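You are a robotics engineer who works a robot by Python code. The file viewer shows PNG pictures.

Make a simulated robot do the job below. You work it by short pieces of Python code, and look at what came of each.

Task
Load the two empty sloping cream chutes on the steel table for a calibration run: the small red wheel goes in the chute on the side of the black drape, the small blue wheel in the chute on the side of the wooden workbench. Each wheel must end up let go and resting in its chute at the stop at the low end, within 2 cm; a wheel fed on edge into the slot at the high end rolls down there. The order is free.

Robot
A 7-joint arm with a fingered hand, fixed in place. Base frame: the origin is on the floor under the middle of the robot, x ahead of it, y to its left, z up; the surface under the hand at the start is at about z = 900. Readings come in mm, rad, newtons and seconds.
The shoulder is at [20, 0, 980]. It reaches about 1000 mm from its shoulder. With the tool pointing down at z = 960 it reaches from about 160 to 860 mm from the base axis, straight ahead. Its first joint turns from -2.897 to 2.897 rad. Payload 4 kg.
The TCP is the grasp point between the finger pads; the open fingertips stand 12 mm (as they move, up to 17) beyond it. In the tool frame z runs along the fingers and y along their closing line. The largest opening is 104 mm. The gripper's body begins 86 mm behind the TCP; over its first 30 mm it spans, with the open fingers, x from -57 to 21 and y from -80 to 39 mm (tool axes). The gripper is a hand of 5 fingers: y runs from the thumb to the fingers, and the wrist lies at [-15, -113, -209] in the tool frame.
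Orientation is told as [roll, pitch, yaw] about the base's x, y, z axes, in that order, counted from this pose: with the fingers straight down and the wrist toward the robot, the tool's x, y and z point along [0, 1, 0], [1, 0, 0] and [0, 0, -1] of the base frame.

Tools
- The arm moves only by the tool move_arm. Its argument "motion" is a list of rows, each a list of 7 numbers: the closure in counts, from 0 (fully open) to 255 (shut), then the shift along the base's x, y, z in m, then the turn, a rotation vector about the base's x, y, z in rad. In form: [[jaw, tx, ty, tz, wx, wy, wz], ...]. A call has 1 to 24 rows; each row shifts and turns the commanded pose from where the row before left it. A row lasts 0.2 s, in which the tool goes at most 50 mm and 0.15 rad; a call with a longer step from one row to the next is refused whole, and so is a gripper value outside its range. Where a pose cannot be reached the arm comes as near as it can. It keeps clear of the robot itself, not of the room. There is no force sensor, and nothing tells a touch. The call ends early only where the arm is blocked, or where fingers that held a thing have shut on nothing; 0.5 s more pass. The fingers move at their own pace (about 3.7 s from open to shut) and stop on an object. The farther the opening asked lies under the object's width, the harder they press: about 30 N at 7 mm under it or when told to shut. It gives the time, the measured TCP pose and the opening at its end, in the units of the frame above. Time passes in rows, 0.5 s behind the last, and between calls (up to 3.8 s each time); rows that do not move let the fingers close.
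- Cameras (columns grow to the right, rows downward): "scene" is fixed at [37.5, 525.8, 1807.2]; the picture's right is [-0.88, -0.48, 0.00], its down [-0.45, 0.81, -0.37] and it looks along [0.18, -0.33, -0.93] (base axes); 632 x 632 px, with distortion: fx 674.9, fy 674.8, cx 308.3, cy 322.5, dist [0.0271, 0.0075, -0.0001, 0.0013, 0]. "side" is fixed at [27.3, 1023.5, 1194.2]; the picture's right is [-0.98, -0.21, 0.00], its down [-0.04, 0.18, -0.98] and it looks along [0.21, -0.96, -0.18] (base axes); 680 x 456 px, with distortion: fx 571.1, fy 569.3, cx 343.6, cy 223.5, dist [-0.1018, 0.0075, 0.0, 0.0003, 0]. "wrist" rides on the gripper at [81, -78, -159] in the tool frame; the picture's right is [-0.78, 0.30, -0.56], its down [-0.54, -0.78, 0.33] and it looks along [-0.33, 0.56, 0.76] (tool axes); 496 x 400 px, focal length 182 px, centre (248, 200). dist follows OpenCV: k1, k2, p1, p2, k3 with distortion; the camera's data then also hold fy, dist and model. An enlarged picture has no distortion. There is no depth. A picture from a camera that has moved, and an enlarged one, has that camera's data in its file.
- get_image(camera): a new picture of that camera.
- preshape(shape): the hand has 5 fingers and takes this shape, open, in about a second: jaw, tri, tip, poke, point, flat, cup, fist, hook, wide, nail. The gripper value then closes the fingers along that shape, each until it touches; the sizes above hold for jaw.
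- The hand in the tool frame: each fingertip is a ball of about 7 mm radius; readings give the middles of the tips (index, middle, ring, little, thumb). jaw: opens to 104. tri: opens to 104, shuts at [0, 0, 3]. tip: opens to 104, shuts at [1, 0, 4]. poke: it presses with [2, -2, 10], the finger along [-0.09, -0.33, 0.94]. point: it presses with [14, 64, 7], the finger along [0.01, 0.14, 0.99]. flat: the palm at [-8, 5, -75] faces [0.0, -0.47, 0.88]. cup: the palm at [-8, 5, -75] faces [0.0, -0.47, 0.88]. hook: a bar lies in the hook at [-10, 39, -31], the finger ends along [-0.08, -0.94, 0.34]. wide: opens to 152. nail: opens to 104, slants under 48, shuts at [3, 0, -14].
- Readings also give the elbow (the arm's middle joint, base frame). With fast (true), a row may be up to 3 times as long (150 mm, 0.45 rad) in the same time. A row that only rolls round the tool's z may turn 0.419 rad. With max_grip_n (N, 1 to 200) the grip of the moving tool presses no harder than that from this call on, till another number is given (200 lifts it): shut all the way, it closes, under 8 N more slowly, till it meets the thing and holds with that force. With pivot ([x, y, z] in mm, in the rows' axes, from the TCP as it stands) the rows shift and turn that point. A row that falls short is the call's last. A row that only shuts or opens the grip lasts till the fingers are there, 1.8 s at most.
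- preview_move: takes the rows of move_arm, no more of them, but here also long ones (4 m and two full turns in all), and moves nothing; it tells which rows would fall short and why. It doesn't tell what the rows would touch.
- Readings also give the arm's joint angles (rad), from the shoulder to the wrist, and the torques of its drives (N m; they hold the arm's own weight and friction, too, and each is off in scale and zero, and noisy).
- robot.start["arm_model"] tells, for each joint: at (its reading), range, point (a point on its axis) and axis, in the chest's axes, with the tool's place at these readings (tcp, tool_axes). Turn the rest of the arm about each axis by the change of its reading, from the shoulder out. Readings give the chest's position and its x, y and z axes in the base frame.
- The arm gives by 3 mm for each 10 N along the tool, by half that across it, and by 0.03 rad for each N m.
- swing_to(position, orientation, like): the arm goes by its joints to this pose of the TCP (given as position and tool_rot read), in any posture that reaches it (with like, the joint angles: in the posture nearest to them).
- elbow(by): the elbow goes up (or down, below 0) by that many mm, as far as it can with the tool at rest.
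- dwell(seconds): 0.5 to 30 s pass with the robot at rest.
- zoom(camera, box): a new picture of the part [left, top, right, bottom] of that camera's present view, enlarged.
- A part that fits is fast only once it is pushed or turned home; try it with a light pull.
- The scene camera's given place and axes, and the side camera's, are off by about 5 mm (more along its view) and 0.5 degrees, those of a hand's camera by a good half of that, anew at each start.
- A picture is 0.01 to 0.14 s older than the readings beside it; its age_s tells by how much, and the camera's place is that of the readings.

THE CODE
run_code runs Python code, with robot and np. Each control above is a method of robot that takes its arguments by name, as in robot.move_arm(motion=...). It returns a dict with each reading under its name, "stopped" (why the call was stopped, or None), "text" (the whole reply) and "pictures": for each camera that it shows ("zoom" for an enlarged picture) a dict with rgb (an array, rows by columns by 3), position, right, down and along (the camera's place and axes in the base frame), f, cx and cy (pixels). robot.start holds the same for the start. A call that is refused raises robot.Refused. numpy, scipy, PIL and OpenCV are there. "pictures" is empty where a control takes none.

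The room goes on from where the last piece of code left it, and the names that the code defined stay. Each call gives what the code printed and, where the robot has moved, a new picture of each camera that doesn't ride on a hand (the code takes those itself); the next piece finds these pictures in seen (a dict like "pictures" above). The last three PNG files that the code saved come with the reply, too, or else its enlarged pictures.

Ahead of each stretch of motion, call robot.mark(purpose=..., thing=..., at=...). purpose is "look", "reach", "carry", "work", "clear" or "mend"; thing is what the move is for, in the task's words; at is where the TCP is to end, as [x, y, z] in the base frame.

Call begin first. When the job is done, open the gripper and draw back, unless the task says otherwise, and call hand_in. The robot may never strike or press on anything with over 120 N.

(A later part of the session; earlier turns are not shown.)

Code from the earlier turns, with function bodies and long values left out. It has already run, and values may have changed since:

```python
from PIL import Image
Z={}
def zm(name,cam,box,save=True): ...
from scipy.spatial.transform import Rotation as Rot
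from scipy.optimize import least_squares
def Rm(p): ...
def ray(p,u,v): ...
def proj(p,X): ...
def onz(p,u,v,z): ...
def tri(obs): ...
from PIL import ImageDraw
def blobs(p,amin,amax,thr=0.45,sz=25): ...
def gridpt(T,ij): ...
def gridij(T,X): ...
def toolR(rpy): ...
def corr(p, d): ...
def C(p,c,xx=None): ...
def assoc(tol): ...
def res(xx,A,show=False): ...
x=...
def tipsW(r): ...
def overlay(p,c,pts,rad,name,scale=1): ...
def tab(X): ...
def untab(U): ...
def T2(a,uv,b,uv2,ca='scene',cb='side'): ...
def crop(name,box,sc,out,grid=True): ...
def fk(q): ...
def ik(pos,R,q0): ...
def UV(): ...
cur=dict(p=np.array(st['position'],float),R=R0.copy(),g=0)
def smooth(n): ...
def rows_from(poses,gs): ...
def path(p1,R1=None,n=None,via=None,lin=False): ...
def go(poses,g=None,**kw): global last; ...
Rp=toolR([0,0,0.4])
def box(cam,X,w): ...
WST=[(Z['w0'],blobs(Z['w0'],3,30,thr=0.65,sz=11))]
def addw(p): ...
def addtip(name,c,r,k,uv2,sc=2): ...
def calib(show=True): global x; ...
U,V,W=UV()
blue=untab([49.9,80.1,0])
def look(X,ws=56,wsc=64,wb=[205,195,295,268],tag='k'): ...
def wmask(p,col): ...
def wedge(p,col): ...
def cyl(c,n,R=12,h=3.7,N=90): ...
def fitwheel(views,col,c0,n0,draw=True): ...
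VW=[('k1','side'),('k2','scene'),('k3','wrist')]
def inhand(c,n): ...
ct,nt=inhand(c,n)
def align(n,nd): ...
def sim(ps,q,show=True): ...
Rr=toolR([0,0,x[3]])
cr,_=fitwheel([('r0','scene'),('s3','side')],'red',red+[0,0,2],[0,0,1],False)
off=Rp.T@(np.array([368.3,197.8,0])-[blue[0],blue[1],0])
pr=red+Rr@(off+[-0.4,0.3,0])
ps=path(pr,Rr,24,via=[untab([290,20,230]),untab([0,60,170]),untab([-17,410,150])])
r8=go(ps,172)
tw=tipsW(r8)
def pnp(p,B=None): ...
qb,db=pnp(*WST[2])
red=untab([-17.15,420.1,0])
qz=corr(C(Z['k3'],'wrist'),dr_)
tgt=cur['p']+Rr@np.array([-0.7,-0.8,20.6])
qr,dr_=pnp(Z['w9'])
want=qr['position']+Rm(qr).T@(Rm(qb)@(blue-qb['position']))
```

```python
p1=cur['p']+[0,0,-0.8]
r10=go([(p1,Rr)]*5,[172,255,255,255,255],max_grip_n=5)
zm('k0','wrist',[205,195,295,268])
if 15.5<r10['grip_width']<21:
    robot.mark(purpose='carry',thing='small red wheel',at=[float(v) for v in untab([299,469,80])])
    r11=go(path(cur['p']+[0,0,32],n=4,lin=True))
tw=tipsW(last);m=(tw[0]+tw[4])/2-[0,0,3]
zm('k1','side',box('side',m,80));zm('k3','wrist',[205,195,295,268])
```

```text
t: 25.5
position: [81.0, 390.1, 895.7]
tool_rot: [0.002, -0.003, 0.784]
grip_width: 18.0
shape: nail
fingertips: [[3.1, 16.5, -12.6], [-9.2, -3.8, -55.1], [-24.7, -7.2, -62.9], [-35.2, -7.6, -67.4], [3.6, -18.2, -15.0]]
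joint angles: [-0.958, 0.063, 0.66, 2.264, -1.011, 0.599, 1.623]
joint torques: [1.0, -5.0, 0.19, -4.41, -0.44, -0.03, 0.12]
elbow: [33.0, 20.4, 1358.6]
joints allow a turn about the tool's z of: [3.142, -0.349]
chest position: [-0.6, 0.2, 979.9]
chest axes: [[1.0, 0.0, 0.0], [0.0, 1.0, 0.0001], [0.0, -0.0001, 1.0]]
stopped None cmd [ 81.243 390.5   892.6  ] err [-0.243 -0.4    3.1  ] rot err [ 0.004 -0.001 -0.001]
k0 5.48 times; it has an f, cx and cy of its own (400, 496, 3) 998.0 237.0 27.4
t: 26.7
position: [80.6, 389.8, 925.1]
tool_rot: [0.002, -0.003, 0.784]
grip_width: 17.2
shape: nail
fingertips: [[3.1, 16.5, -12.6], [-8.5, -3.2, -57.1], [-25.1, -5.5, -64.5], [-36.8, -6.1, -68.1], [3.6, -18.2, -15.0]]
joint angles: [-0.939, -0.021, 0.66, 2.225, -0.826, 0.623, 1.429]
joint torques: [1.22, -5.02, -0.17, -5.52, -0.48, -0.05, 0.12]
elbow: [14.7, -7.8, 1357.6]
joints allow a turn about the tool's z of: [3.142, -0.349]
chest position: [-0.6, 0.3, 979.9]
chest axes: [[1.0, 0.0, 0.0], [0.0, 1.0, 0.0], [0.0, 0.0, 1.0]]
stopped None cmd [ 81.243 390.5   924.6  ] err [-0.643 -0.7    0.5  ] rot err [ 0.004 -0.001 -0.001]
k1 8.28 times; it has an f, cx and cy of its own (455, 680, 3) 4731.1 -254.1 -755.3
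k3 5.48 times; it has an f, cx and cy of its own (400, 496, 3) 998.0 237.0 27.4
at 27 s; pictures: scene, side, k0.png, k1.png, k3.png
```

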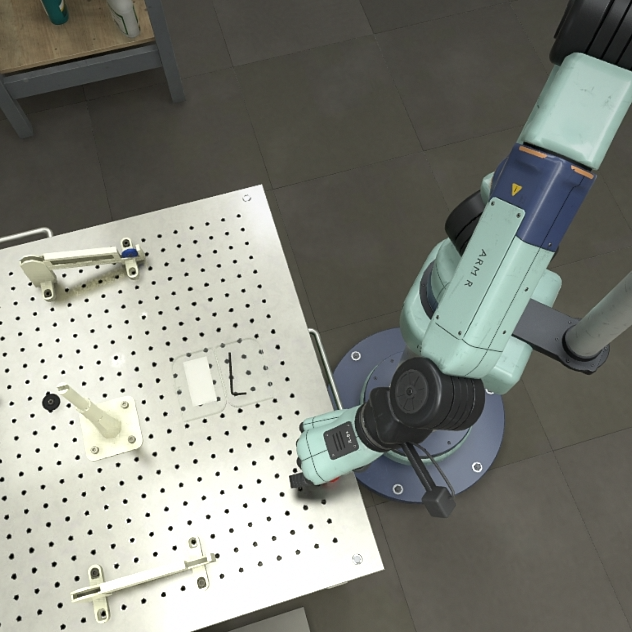

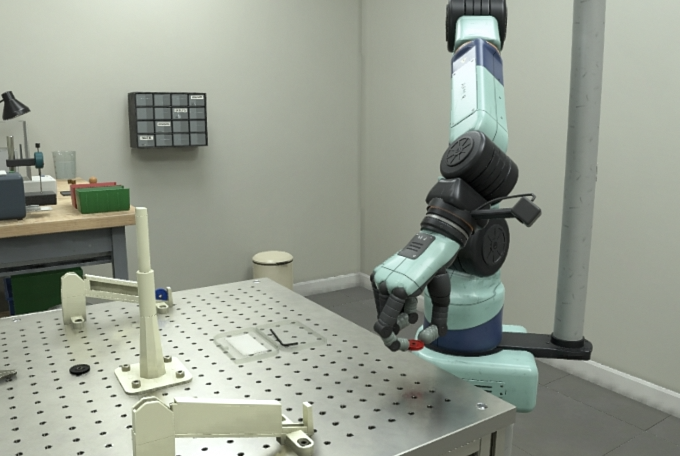

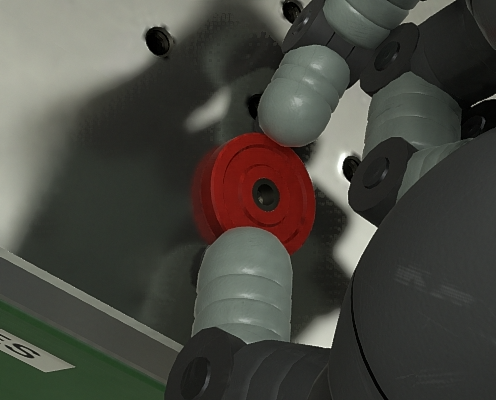

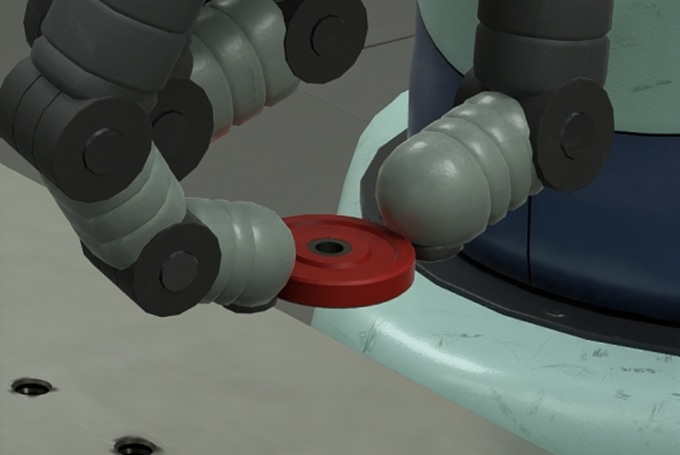

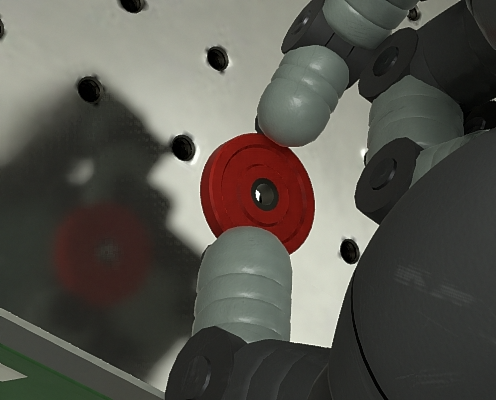

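```python
c,n=fitwheel([('k1','side'),('k3','wrist')],'red',cur['p']+cur['R']@ct,[0,0,-1],False);ctr,ntr=inhand(c,n)
X,e=tri([(C(seen['scene'],'scene'),436,502),(C(seen['side'],'side'),526,209)]);camb=cur['R'].T@(X-cur['p']);print('cam body in tool',camb,e)
RB=np.c_[-W,U,-V]
RB1=Rot.from_rotvec(V*0.06).as_matrix()@align(RB@ntr,-V)@RB
ctb=np.array([1.5,-0.9,-6.5])
for h in (100,78):
    pB=untab([298.5,475.85,h])-RB1@ctb
    print(h,'cam',tab(pB+RB1@camb),'wrist',tab(pB+RB1@[-15,-113,-209]),'tips',tab(pB+RB1@[3.1,16.5,-12.6]),tab(pB+RB1@[3.6,-18.2,-15]))
preB=untab([298.5,475.85,100])-RB1@ctb
ps=path(preB,RB1,20,via=[cur['p']+[0,0,100]+50*U,preB+[0,0,45]-50*U-20*V])
print(robot.preview_move(motion=rows_from(ps+[(preB-[0,0,24],RB1)],[255]*21))['text'])
q=sim(ps,np.array(last['joint angles']))
zm('a','side',[400,130,560,237])
```

```text
fit med px 0.36 bias -1.0 wrist shift [ 0.121 -0.002  1.649]
centre [ 78.62  390.044 930.255] tab [-19.703 419.288  30.955] n [-0.016 -0.038 -0.999] | in commanded tool [ 1.531 -2.178 -5.655] [-0.016 -0.039  0.999]
cam body in tool [  86.68   -82.86  -173.038] [0.95, 0.95]
100 cam [205.331 640.396  22.849] wrist [180.038 673.574 126.772] tips [315.529 482.644  97.475] [280.797 483.705  99.087]
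78 cam [205.331 640.396   0.849] wrist [180.038 673.574 104.772] tips [315.529 482.644  75.475] [280.797 483.705  77.087]
every row is in reach
fingertips at the last pose, as now bent (base frame): [[270.0, 672.0, 973.0], [226.0, 688.0, 987.0], [219.0, 691.0, 1003.0], [216.0, 695.0, 1016.0], [246.0, 648.0, 975.0]]
[-14. 418.  32.] [-0.94 -0.01  0.66  2.19 -0.81  0.67  1.38] 0.0 elb [-341.  185.  461.] wr [-127.  410.  241.] low 31.0 cam [-100.  509.  199.]
[ -8. 418.  41.] [-0.95  0.01  0.67  2.15 -0.81  0.74  1.35] 0.0 elb [-335.  186.  461.] wr [-121.  420.  250.] low 39.0 cam [-94. 517. 203.]
[  0. 419.  51.] [-0.96  0.04  0.67  2.1  -0.83  0.82  1.31] 0.0 elb [-324.  188.  460.] wr [-113.  433.  260.] low 47.0 cam [-86. 527. 207.]
[ 12. 419.  62.] [-0.97  0.08  0.68  2.03 -0.86  0.92  1.27] 0.0 elb [-308.  191.  459.] wr [-101.  448.  270.] low 57.0 cam [-75. 539. 210.]
[ 27. 421.  74.] [-1.    0.14  0.68  1.96 -0.9   1.03  1.23] 0.0 elb [-287.  196.  457.] wr [-87. 465. 279.] low 66.0 cam [-61. 551. 212.]
[ 45. 423.  85.] [-1.03  0.2   0.67  1.87 -0.95  1.13  1.19] 0.0 elb [-262.  204.  453.] wr [-69. 485. 285.] low 75.0 cam [-43. 564. 211.]
[ 66. 425.  95.] [-1.07  0.28  0.66  1.78 -1.01  1.24  1.13] 0.0 elb [-236.  215.  446.] wr [-48. 505. 289.] low 84.0 cam [-22. 578. 208.]
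[ 89. 428. 104.] [-1.11  0.36  0.63  1.68 -1.08  1.34  1.07] 0.0 elb [-209.  229.  436.] wr [-24. 526. 290.] low 90.0 cam [  1. 591. 202.]
[115. 432. 112.] [-1.16  0.45  0.6   1.57 -1.15  1.43  0.99] 0.0 elb [-184.  245.  423.] wr [  1. 548. 287.] low 96.0 cam [ 25. 603. 193.]
[141. 436. 118.] [-1.2   0.53  0.56  1.47 -1.22  1.51  0.91] 0.0 elb [-161.  264.  408.] wr [ 27. 568. 280.] low 99.0 cam [ 51. 614. 181.]
[168. 440. 122.] [-1.25  0.62  0.52  1.36 -1.29  1.57  0.82] 0.0 elb [-140.  284.  390.] wr [ 53. 588. 270.] low 101.0 cam [ 76. 623. 166.]
[193. 445. 124.] [-1.29  0.7   0.48  1.25 -1.36  1.62  0.73] 0.0 elb [-123.  304.  371.] wr [ 78. 606. 256.] low 102.0 cam [101. 631. 149.]
[217. 449. 124.] [-1.33  0.78  0.44  1.15 -1.43  1.65  0.64] 0.0 elb [-108.  324.  350.] wr [101. 622. 240.] low 100.0 cam [124. 636. 131.]
[238. 453. 122.] [-1.36  0.86  0.4   1.05 -1.49  1.67  0.56] 0.0 elb [-96. 343. 329.] wr [121. 636. 222.] low 98.0 cam [144. 640. 113.]
[256. 457. 120.] [-1.39  0.93  0.36  0.96 -1.54  1.69  0.48] 0.0 elb [-87. 359. 308.] wr [138. 647. 203.] low 94.0 cam [161. 642.  94.]
[270. 461. 116.] [-1.41  1.    0.32  0.88 -1.59  1.69  0.41] 0.0 elb [-79. 373. 287.] wr [152. 656. 184.] low 90.0 cam [175. 642.  76.]
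[282. 464. 112.] [-1.43  1.05  0.29  0.82 -1.63  1.7   0.36] 0.0 elb [-74. 385. 269.] wr [163. 663. 166.] low 85.0 cam [186. 641.  59.]
[290. 466. 108.] [-1.45  1.1   0.26  0.77 -1.66  1.7   0.31] 0.0 elb [-70. 393. 254.] wr [171. 668. 150.] low 80.0 cam [194. 640.  44.]
[296. 468. 104.] [-1.46  1.13  0.24  0.73 -1.68  1.7   0.28] 0.0 elb [-68. 400. 242.] wr [176. 672. 137.] low 77.0 cam [199. 639.  32.]
[300. 469. 101.] [-1.46  1.16  0.23  0.71 -1.7   1.7   0.26] 0.0 elb [-66. 404. 233.] wr [180. 674. 127.] low 73.0 cam [202. 637.  24.]
a 4.15 times; it has an f, cx and cy of its own (455, 680, 3) 2372.1 -234.7 397.5
at 27 s; pictures: scene, side, a.png
```

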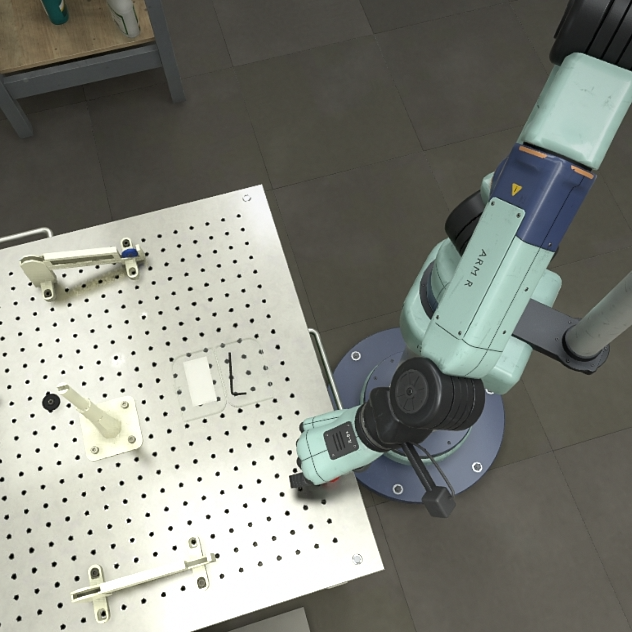

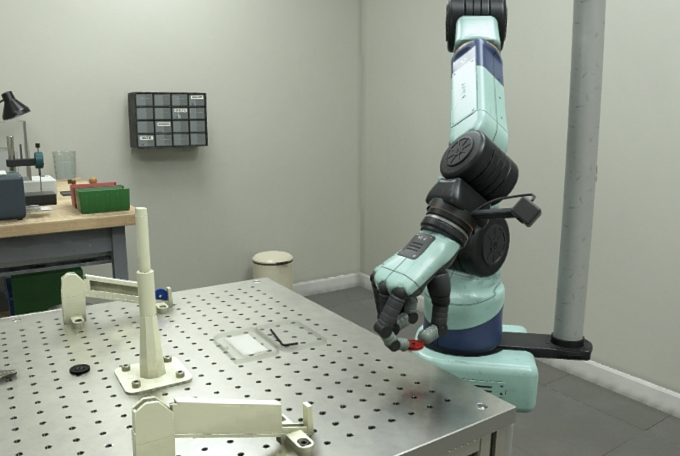

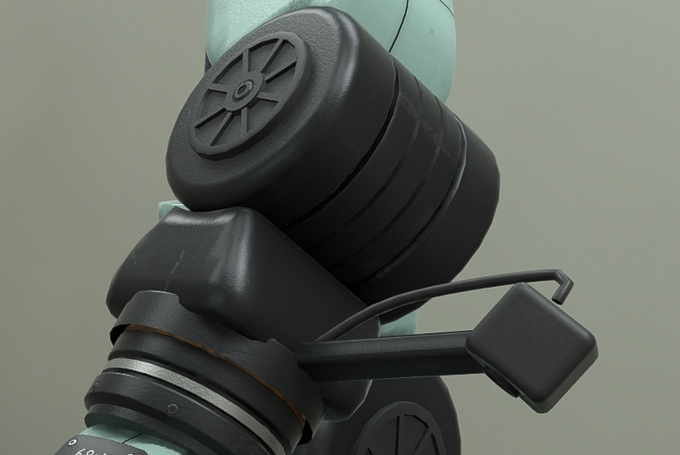

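```python
nt0=np.array([-0.025,-0.02,1]);nt0/=np.linalg.norm(nt0)
RB1=Rot.from_rotvec(V*0.015).as_matrix()@align(RB@nt0,-V)@RB
preB=untab([298.5,475.85,99])-RB1@ctb
ps=path(preB,RB1,20,via=[cur['p']+[0,0,100]+50*U,preB+[0,0,50]-50*U-20*V])
robot.mark(purpose='carry',thing='small red wheel',at=[float(v) for v in preB-[0,0,20]])
r12=go(ps)
c=cur['p']+cur['R']@ctb
look(c-[0,0,12],130,70)
Z['w12']=robot.get_image(camera='wrist')['pictures']['wrist']
```

```text
t: 31.0
position: [268.7, 650.5, 1000.6]
tool_rot: [-1.544, 0.013, 0.809]
grip_width: 17.3
shape: nail
fingertips: [[3.1, 16.5, -12.6], [-8.5, -3.2, -57.1], [-24.8, -5.3, -63.7], [-36.8, -6.1, -68.1], [3.0, -17.9, -14.2]]
joint angles: [-1.482, 1.171, 0.187, 0.695, -1.681, 1.709, 0.295]
joint torques: [0.93, -28.23, 0.0, -5.72, -1.25, 0.38, 0.19]
elbow: [50.4, 349.0, 1128.3]
joints allow a turn about the tool's z of: [1.047, -0.698]
chest position: [-0.6, 0.3, 979.9]
chest axes: [[1.0, 0.0, 0.0], [0.0, 1.0, 0.0], [0.0, 0.0, 1.0]]
stopped None cmd [269.099 651.089 999.622] err [-0.399 -0.589  0.978] rot err [ 0.002 -0.     0.004]
k1 4.85 times; it has an f, cx and cy of its own (455, 680, 3) 2767.9 1299.6 -577.3
k2 9.07 times; it has an f, cx and cy of its own (632, 632, 3) 6118.7 2377.9 -2123.0
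k3 5.48 times; it has an f, cx and cy of its own (400, 496, 3) 998.0 237.0 27.4
at 31 s; pictures: scene, side, k1.png, k2.png, k3.png
```

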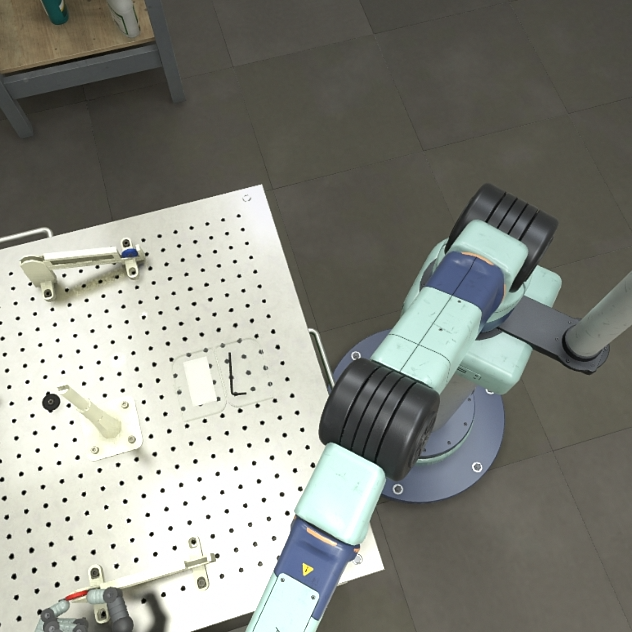

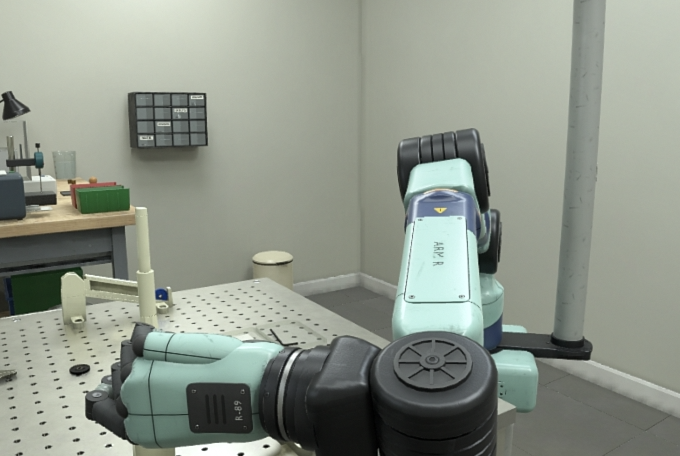

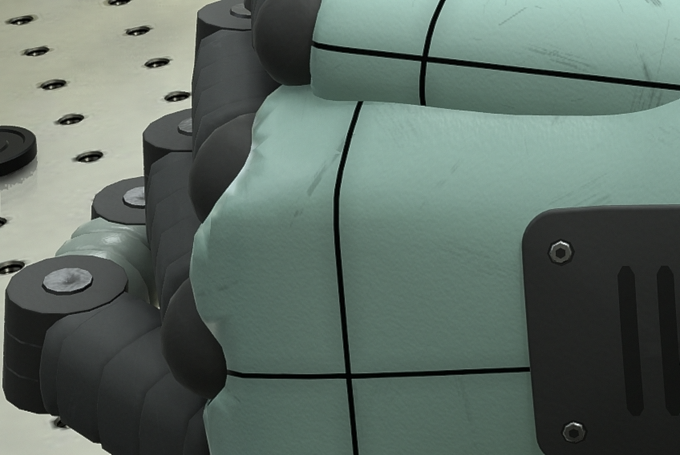

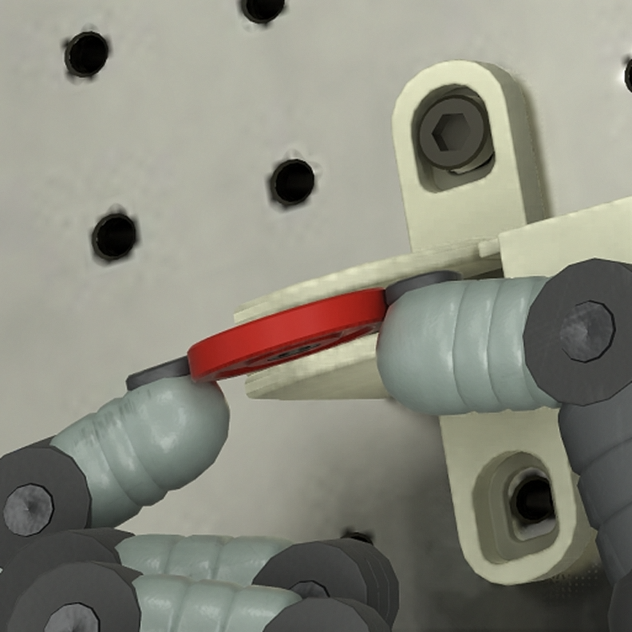

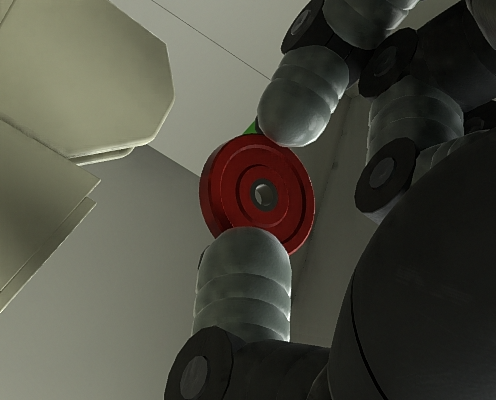

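```python
c,n=fitwheel(VW[1:],'red',cur['p']+cur['R']@ctb,-V);ct2,nt2=inhand(c,n);print('n tab',n@U,n@V,n@W)
zm('k4','wrist',[180,180,300,277],False)
q_=C(Z['k4'],'wrist');im=Image.fromarray(Z['k4']['rgb']).resize((992,800),Image.LANCZOS);dr=ImageDraw.Draw(im)
FE=[[313.975,480.286,69.306],[304.95,480.2,74.86],[294.75,480.2,73.9],[283.842,480.647,68.222],[279.851,480.585,69.067]]
for f_ in FE:
    u,v=(proj(q_,untab(f_))[0]+.5)*2-.5;dr.ellipse([u-2,v-2,u+2,v+2],fill='red');print(u,v)
im.save('k4.png')
```

```text
fit med px 0.35 bias -1.15 wrist shift [-0.998 -1.856  0.004]
centre [262.021 656.373 998.653] tab [298.277 478.074  99.353] n [ 0.728 -0.685 -0.015] | in commanded tool [ 1.206 -1.084 -8.736] [-0.01   0.011  1.   ]
n tab 0.031219200495452966 -0.9993968081386634 -0.01521122620555283
k4 4.12 times; it has an f, cx and cy of its own (400, 496, 3) 751.1 281.0 82.5
458.39469331205976 175.53551067380533
470.1958289181854 257.29486661606336
434.9525703946649 322.6047107764149
362.0736756335126 376.43513718548013
354.75972596867814 410.89050233036545
at 31 s; pictures: k2.png, k3.png, k4.png
```

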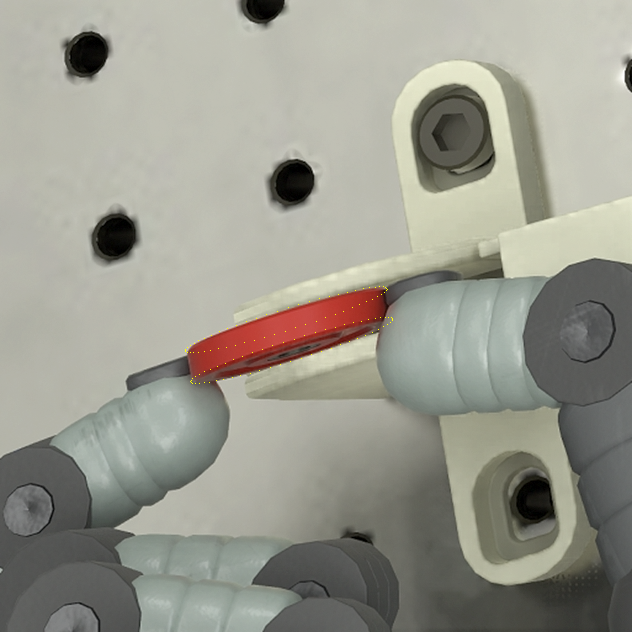

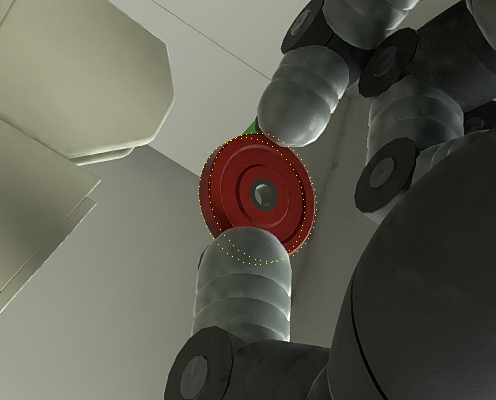

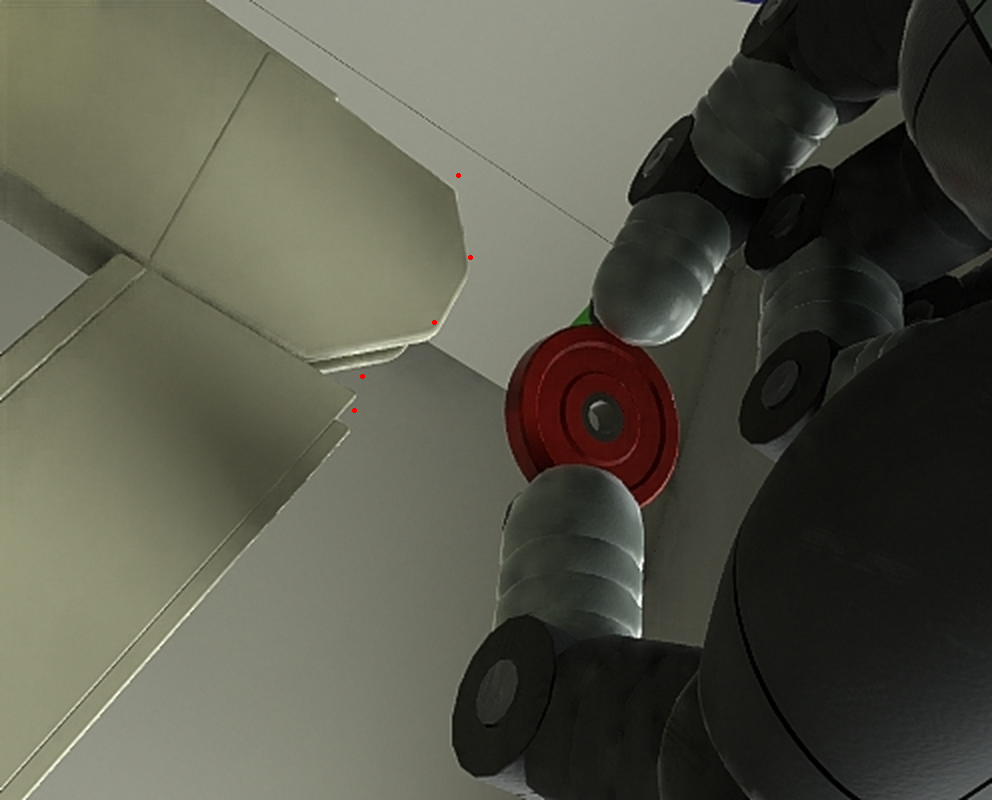

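```python
def wristfix(name,pairs):
    q=C(Z[name],'wrist');ds=[]
    for f_,uv in pairs:
        X=untab(f_);o,d=ray(q,(uv[0]+.5)/2-.5,(uv[1]+.5)/2-.5);ds.append(X-(o+d*((X-o)@d)))
    print(ds);return np.mean(ds,0)
dw=wristfix('k4',[(FE[3],(355,396)),(FE[4],(350,431))])
Z['k3f']=dict(Z['k3']);Z['k3f']['position']=Z['k3']['position']+dw
c,n=fitwheel([('k2','scene'),('k3f','wrist')],'red',c,-V,False);ct2,nt2=inhand(c,n);print('n tab',n@U,n@V,n@W)
X,e=tri([(C(Z['k2'],'scene'),292,353),(C(Z['k3f'],'wrist'),263.5,195)]);print('hub face',tab(X),e)
```

```text
[array([ 0.879,  2.063, -0.427]), array([ 0.948,  1.918, -0.644])]
fit med px 0.34 bias -1.1 wrist shift [-0.042  0.011  0.01 ]
centre [262.149 656.446 998.191] tab [298.42  478.036  98.891] n [ 0.728 -0.685 -0.015] | in commanded tool [ 1.665 -0.935 -8.683] [-0.011  0.011  1.   ]
n tab 0.031117764591383466 -0.9994064605895954 -0.014778743472069677
hub face [298.374 480.158  98.711] [0.11, 0.11]
at 31 s; pictures: none, as the robot has not moved
```

```python
R1=align(n,-V)@cur['R']
tgt=untab([298.4,475.75,79.3])-R1@ct2
robot.mark(purpose='carry',thing='small red wheel',at=[float(v) for v in tgt])
r13=go(path(tgt,R1,8,via=[tgt+[0,0,17],tgt+[0,0,8]]))
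c=cur['p']+cur['R']@ct2
zm('k2','scene',box('scene',c,70));zm('k3','wrist',[205,195,295,268])
Z['k3f']=dict(Z['k3']);Z['k3f']['position']=Z['k3']['position']+dw
c6,n6=fitwheel([('k2','scene'),('k3f','wrist')],'red',c,-V,False);inhand(c6,n6);print('n tab',n6@U,n6@V,n6@W)
```

```text
t: 32.9
position: [269.7, 648.7, 980.5]
tool_rot: [-1.562, 0.015, 0.769]
grip_width: 17.3
shape: nail
fingertips: [[3.1, 16.5, -12.6], [-8.5, -3.2, -57.1], [-24.8, -5.3, -63.7], [-36.8, -6.1, -68.1], [3.0, -17.9, -14.2]]
joint angles: [-1.484, 1.227, 0.173, 0.644, -1.674, 1.733, 0.29]
joint torques: [0.58, -27.82, 0.01, -6.34, -1.24, 0.61, 0.12]
elbow: [49.8, 358.0, 1106.3]
joints allow a turn about the tool's z of: [1.047, -0.698]
chest position: [-0.6, 0.3, 979.9]
chest axes: [[1.0, 0.0, 0.0], [0.0, 1.0, 0.0], [0.0, 0.0, 1.0]]
stopped None cmd [270.515 649.261 980.159] err [-0.815 -0.561  0.341] rot err [-0.001 -0.001 -0.005]
k2 9.08 times; it has an f, cx and cy of its own (632, 632, 3) 6125.9 2360.6 -2124.4
k3 5.48 times; it has an f, cx and cy of its own (400, 496, 3) 998.0 237.0 27.4
fit med px 0.32 bias -1.2 wrist shift [ 1.741 -0.239 -0.002]
centre [264.626 655.289 978.333] tab [299.354 475.466  79.033] n [ 0.705 -0.709  0.001] | in commanded tool [ 1.915  0.026 -8.407] [-0.012  0.009  1.   ]
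n tab -0.002452076617558508 -0.9999962040887896 0.0012566337070141886
at 33 s; pictures: scene, side, k2.png, k3.png
```

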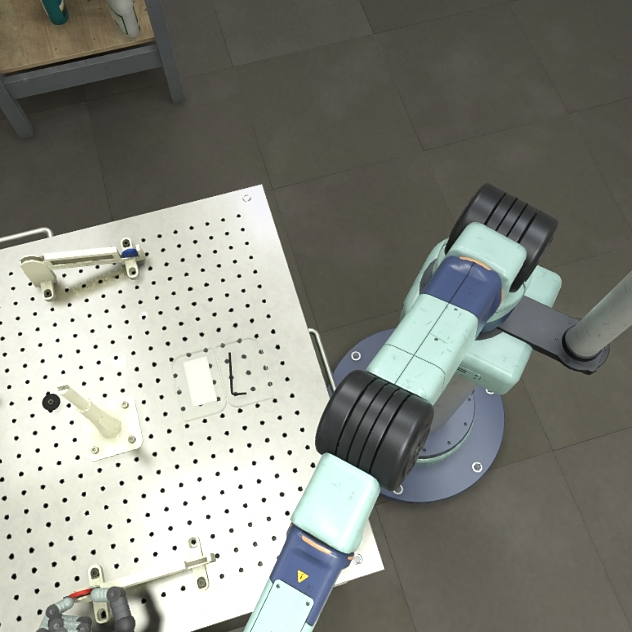

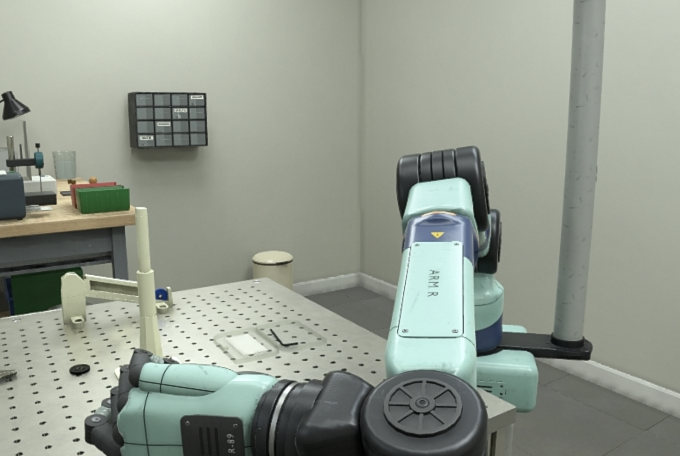

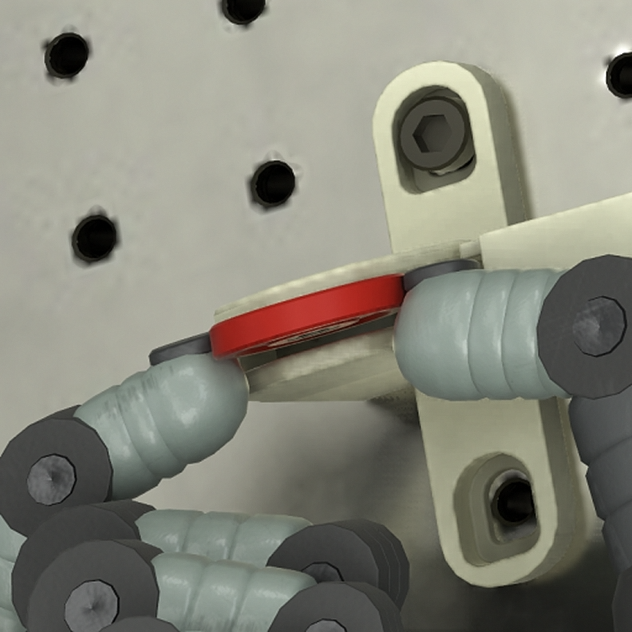

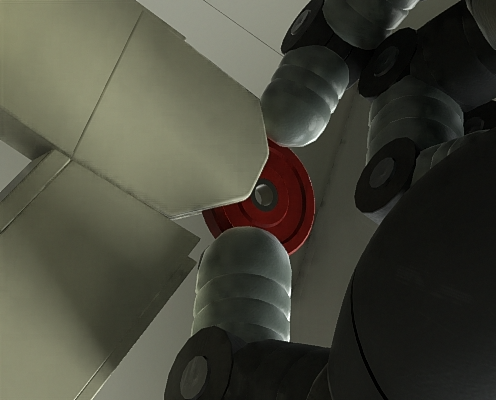

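```python
p1=cur['p']-0.8*U+0.3*V-0.8*W
robot.mark(purpose='clear',thing='small red wheel',at=[float(v) for v in p1])
r14=go([(p1,cur['R'])]*5,[255,255,172,172,172])
zm('k2','scene',[60,490,230,632]);zm('k3','wrist',[120,170,300,330])
```

```text
t: 35.1
position: [269.3, 649.0, 978.5]
tool_rot: [-1.562, 0.017, 0.769]
grip_width: 34.8
shape: nail
fingertips: [[2.4, 25.2, -14.0], [-8.7, -3.4, -47.6], [-24.2, -7.4, -55.8], [-36.3, -8.1, -62.0], [1.8, -24.8, -14.9]]
joint angles: [-1.485, 1.225, 0.173, 0.649, -1.672, 1.735, 0.293]
joint torques: [1.05, -27.86, -0.03, -5.98, -1.2, 0.51, 0.17]
elbow: [52.0, 357.1, 1108.4]
joints allow a turn about the tool's z of: [1.047, -0.698]
chest position: [-0.6, 0.3, 979.9]
chest axes: [[1.0, 0.0, 0.0], [0.0, 1.0, 0.0], [0.0, 0.0, 1.0]]
stopped None cmd [269.737 648.908 979.359] err [-0.437  0.092 -0.859] rot err [-0.003  0.    -0.005]
k2 3.73 times; it has an f, cx and cy of its own (632, 632, 3) 2518.8 923.1 -569.5
k3 2.50 times; it has an f, cx and cy of its own (400, 496, 3) 455.3 343.0 75.0
at 35 s; pictures: scene, side, k2.png, k3.png
```

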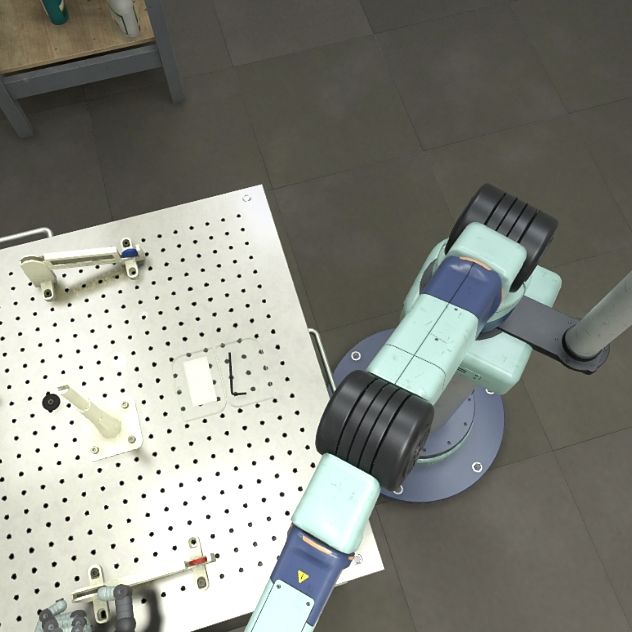

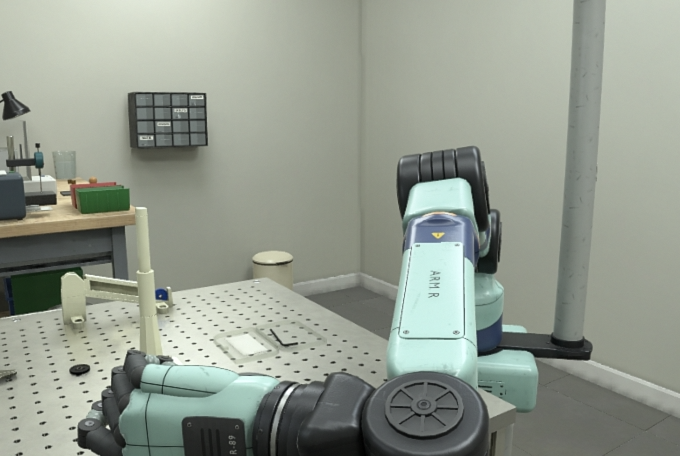

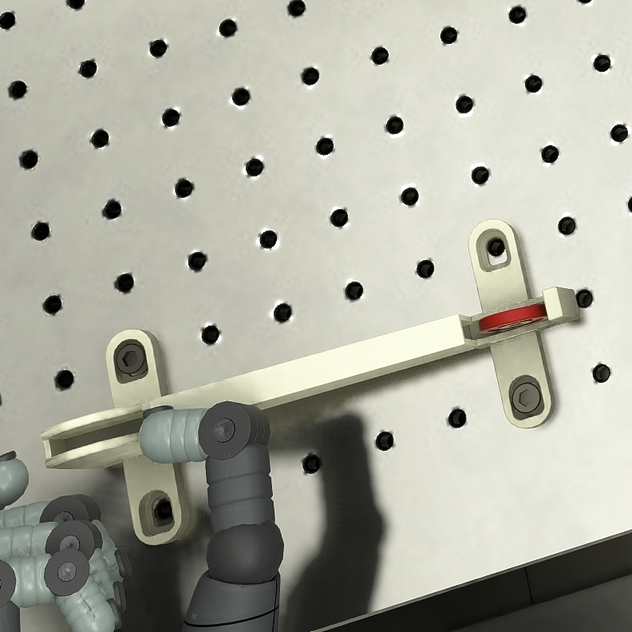

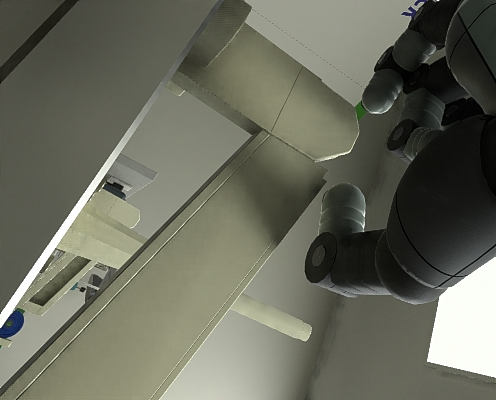

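```python
tgt=cur['p']+150*W-70*U
ps=path(tgt,cur['R'],12,via=[cur['p']+90*W])
gs=[172,172]+[0]*10
print(robot.preview_move(motion=rows_from(ps,gs))['text'])
robot.mark(purpose='clear',thing='small red wheel',at=[float(v) for v in tgt])
r15=go(ps,gs)
for col,v_ in (('blue',27.8),('red',475.85)):
    X=untab([171,v_,20]);zm(col+'1','side',box('side',X,90));zm(col+'2','scene',box('scene',X,70),False)
    c_,n_=fitwheel([(col+'1','side'),(col+'2','scene')],col,X,V,False);print(col,tab(c_),n_@V)
```

```text
every row is in reach
fingertips at the last pose, as now bent (base frame): [[228.0, 626.0, 1128.0], [184.0, 631.0, 1139.0], [176.0, 634.0, 1156.0], [171.0, 638.0, 1168.0], [191.0, 592.0, 1128.0]]
t: 37.9
position: [220.1, 599.6, 1129.7]
tool_rot: [-1.562, 0.015, 0.771]
grip_width: 99.3
shape: nail
fingertips: [[0.0, 59.4, 2.4], [-8.7, -3.4, -47.6], [-25.0, -7.0, -55.5], [-36.0, -7.4, -62.3], [-0.3, -58.7, 1.6]]
joint angles: [-1.527, 0.901, 0.195, 0.859, -1.662, 1.822, 0.18]
joint torques: [1.06, -24.55, 0.26, -6.14, -1.15, 0.4, 0.12]
elbow: [32.2, 296.0, 1214.8]
joints allow a turn about the tool's z of: [1.396, -0.873]
chest position: [-0.6, 0.3, 979.9]
chest axes: [[1.0, 0.0, 0.0], [0.0, 1.0, 0.0], [0.0, 0.0, 1.0]]
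stopped None cmd [ 220.217  599.433 1129.359] err [-0.117  0.167  0.341] rot err [-0.001 -0.001 -0.003]
blue1 7.25 times; it has an f, cx and cy of its own (455, 680, 3) 4140.1 1688.4 -303.4
blue2 9.03 times; it has an f, cx and cy of its own (632, 632, 3) 6097.4 1924.6 942.7
fit med px 0.65 bias -2.17 wrist shift [0. 0. 0.]
blue [171.358  28.675  19.724] 0.9999267064039754
red1 7.17 times; it has an f, cx and cy of its own (455, 680, 3) 4096.4 701.2 -1195.2
red2 9.05 times; it has an f, cx and cy of its own (632, 632, 3) 6104.5 1303.7 -1832.3
fit med px 0.65 bias -2.01 wrist shift [0. 0. 0.]
red [171.322 475.668  19.383] 0.9981352618192106
at 38 s; pictures: scene, side, blue1.png, red1.png
```

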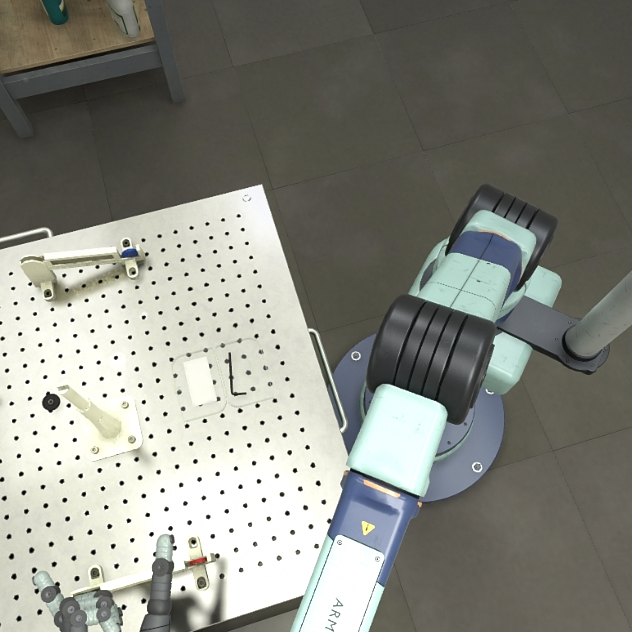

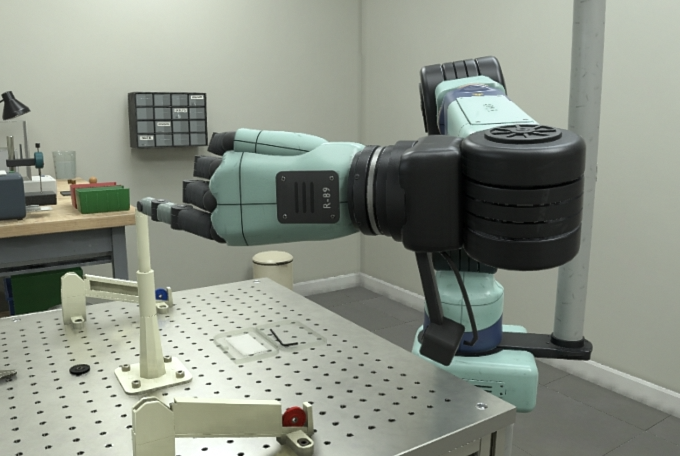

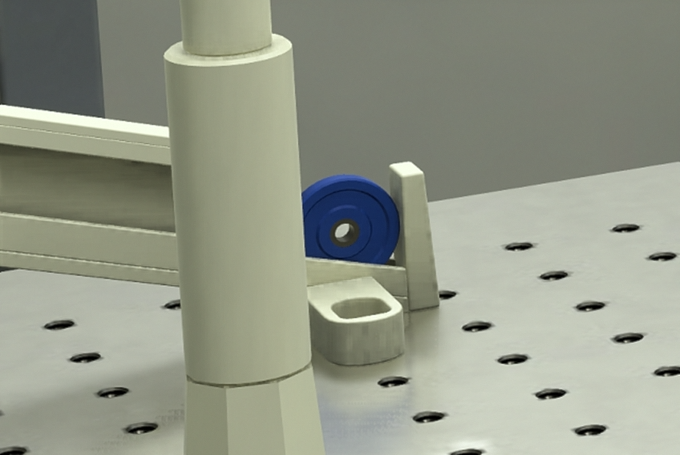

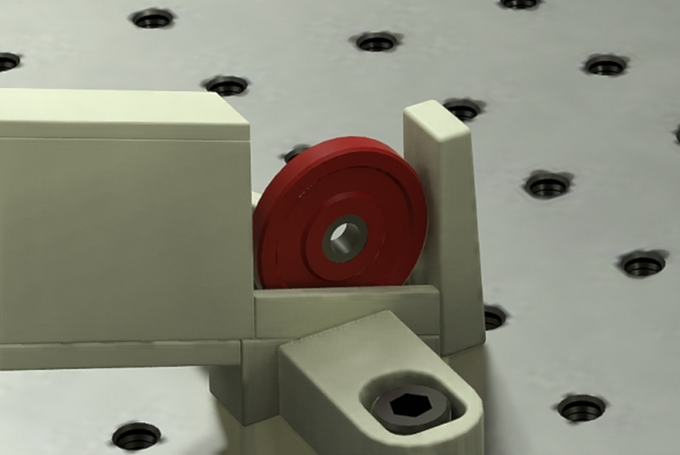

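Request:
hand_in()

```text
Handed in.
```

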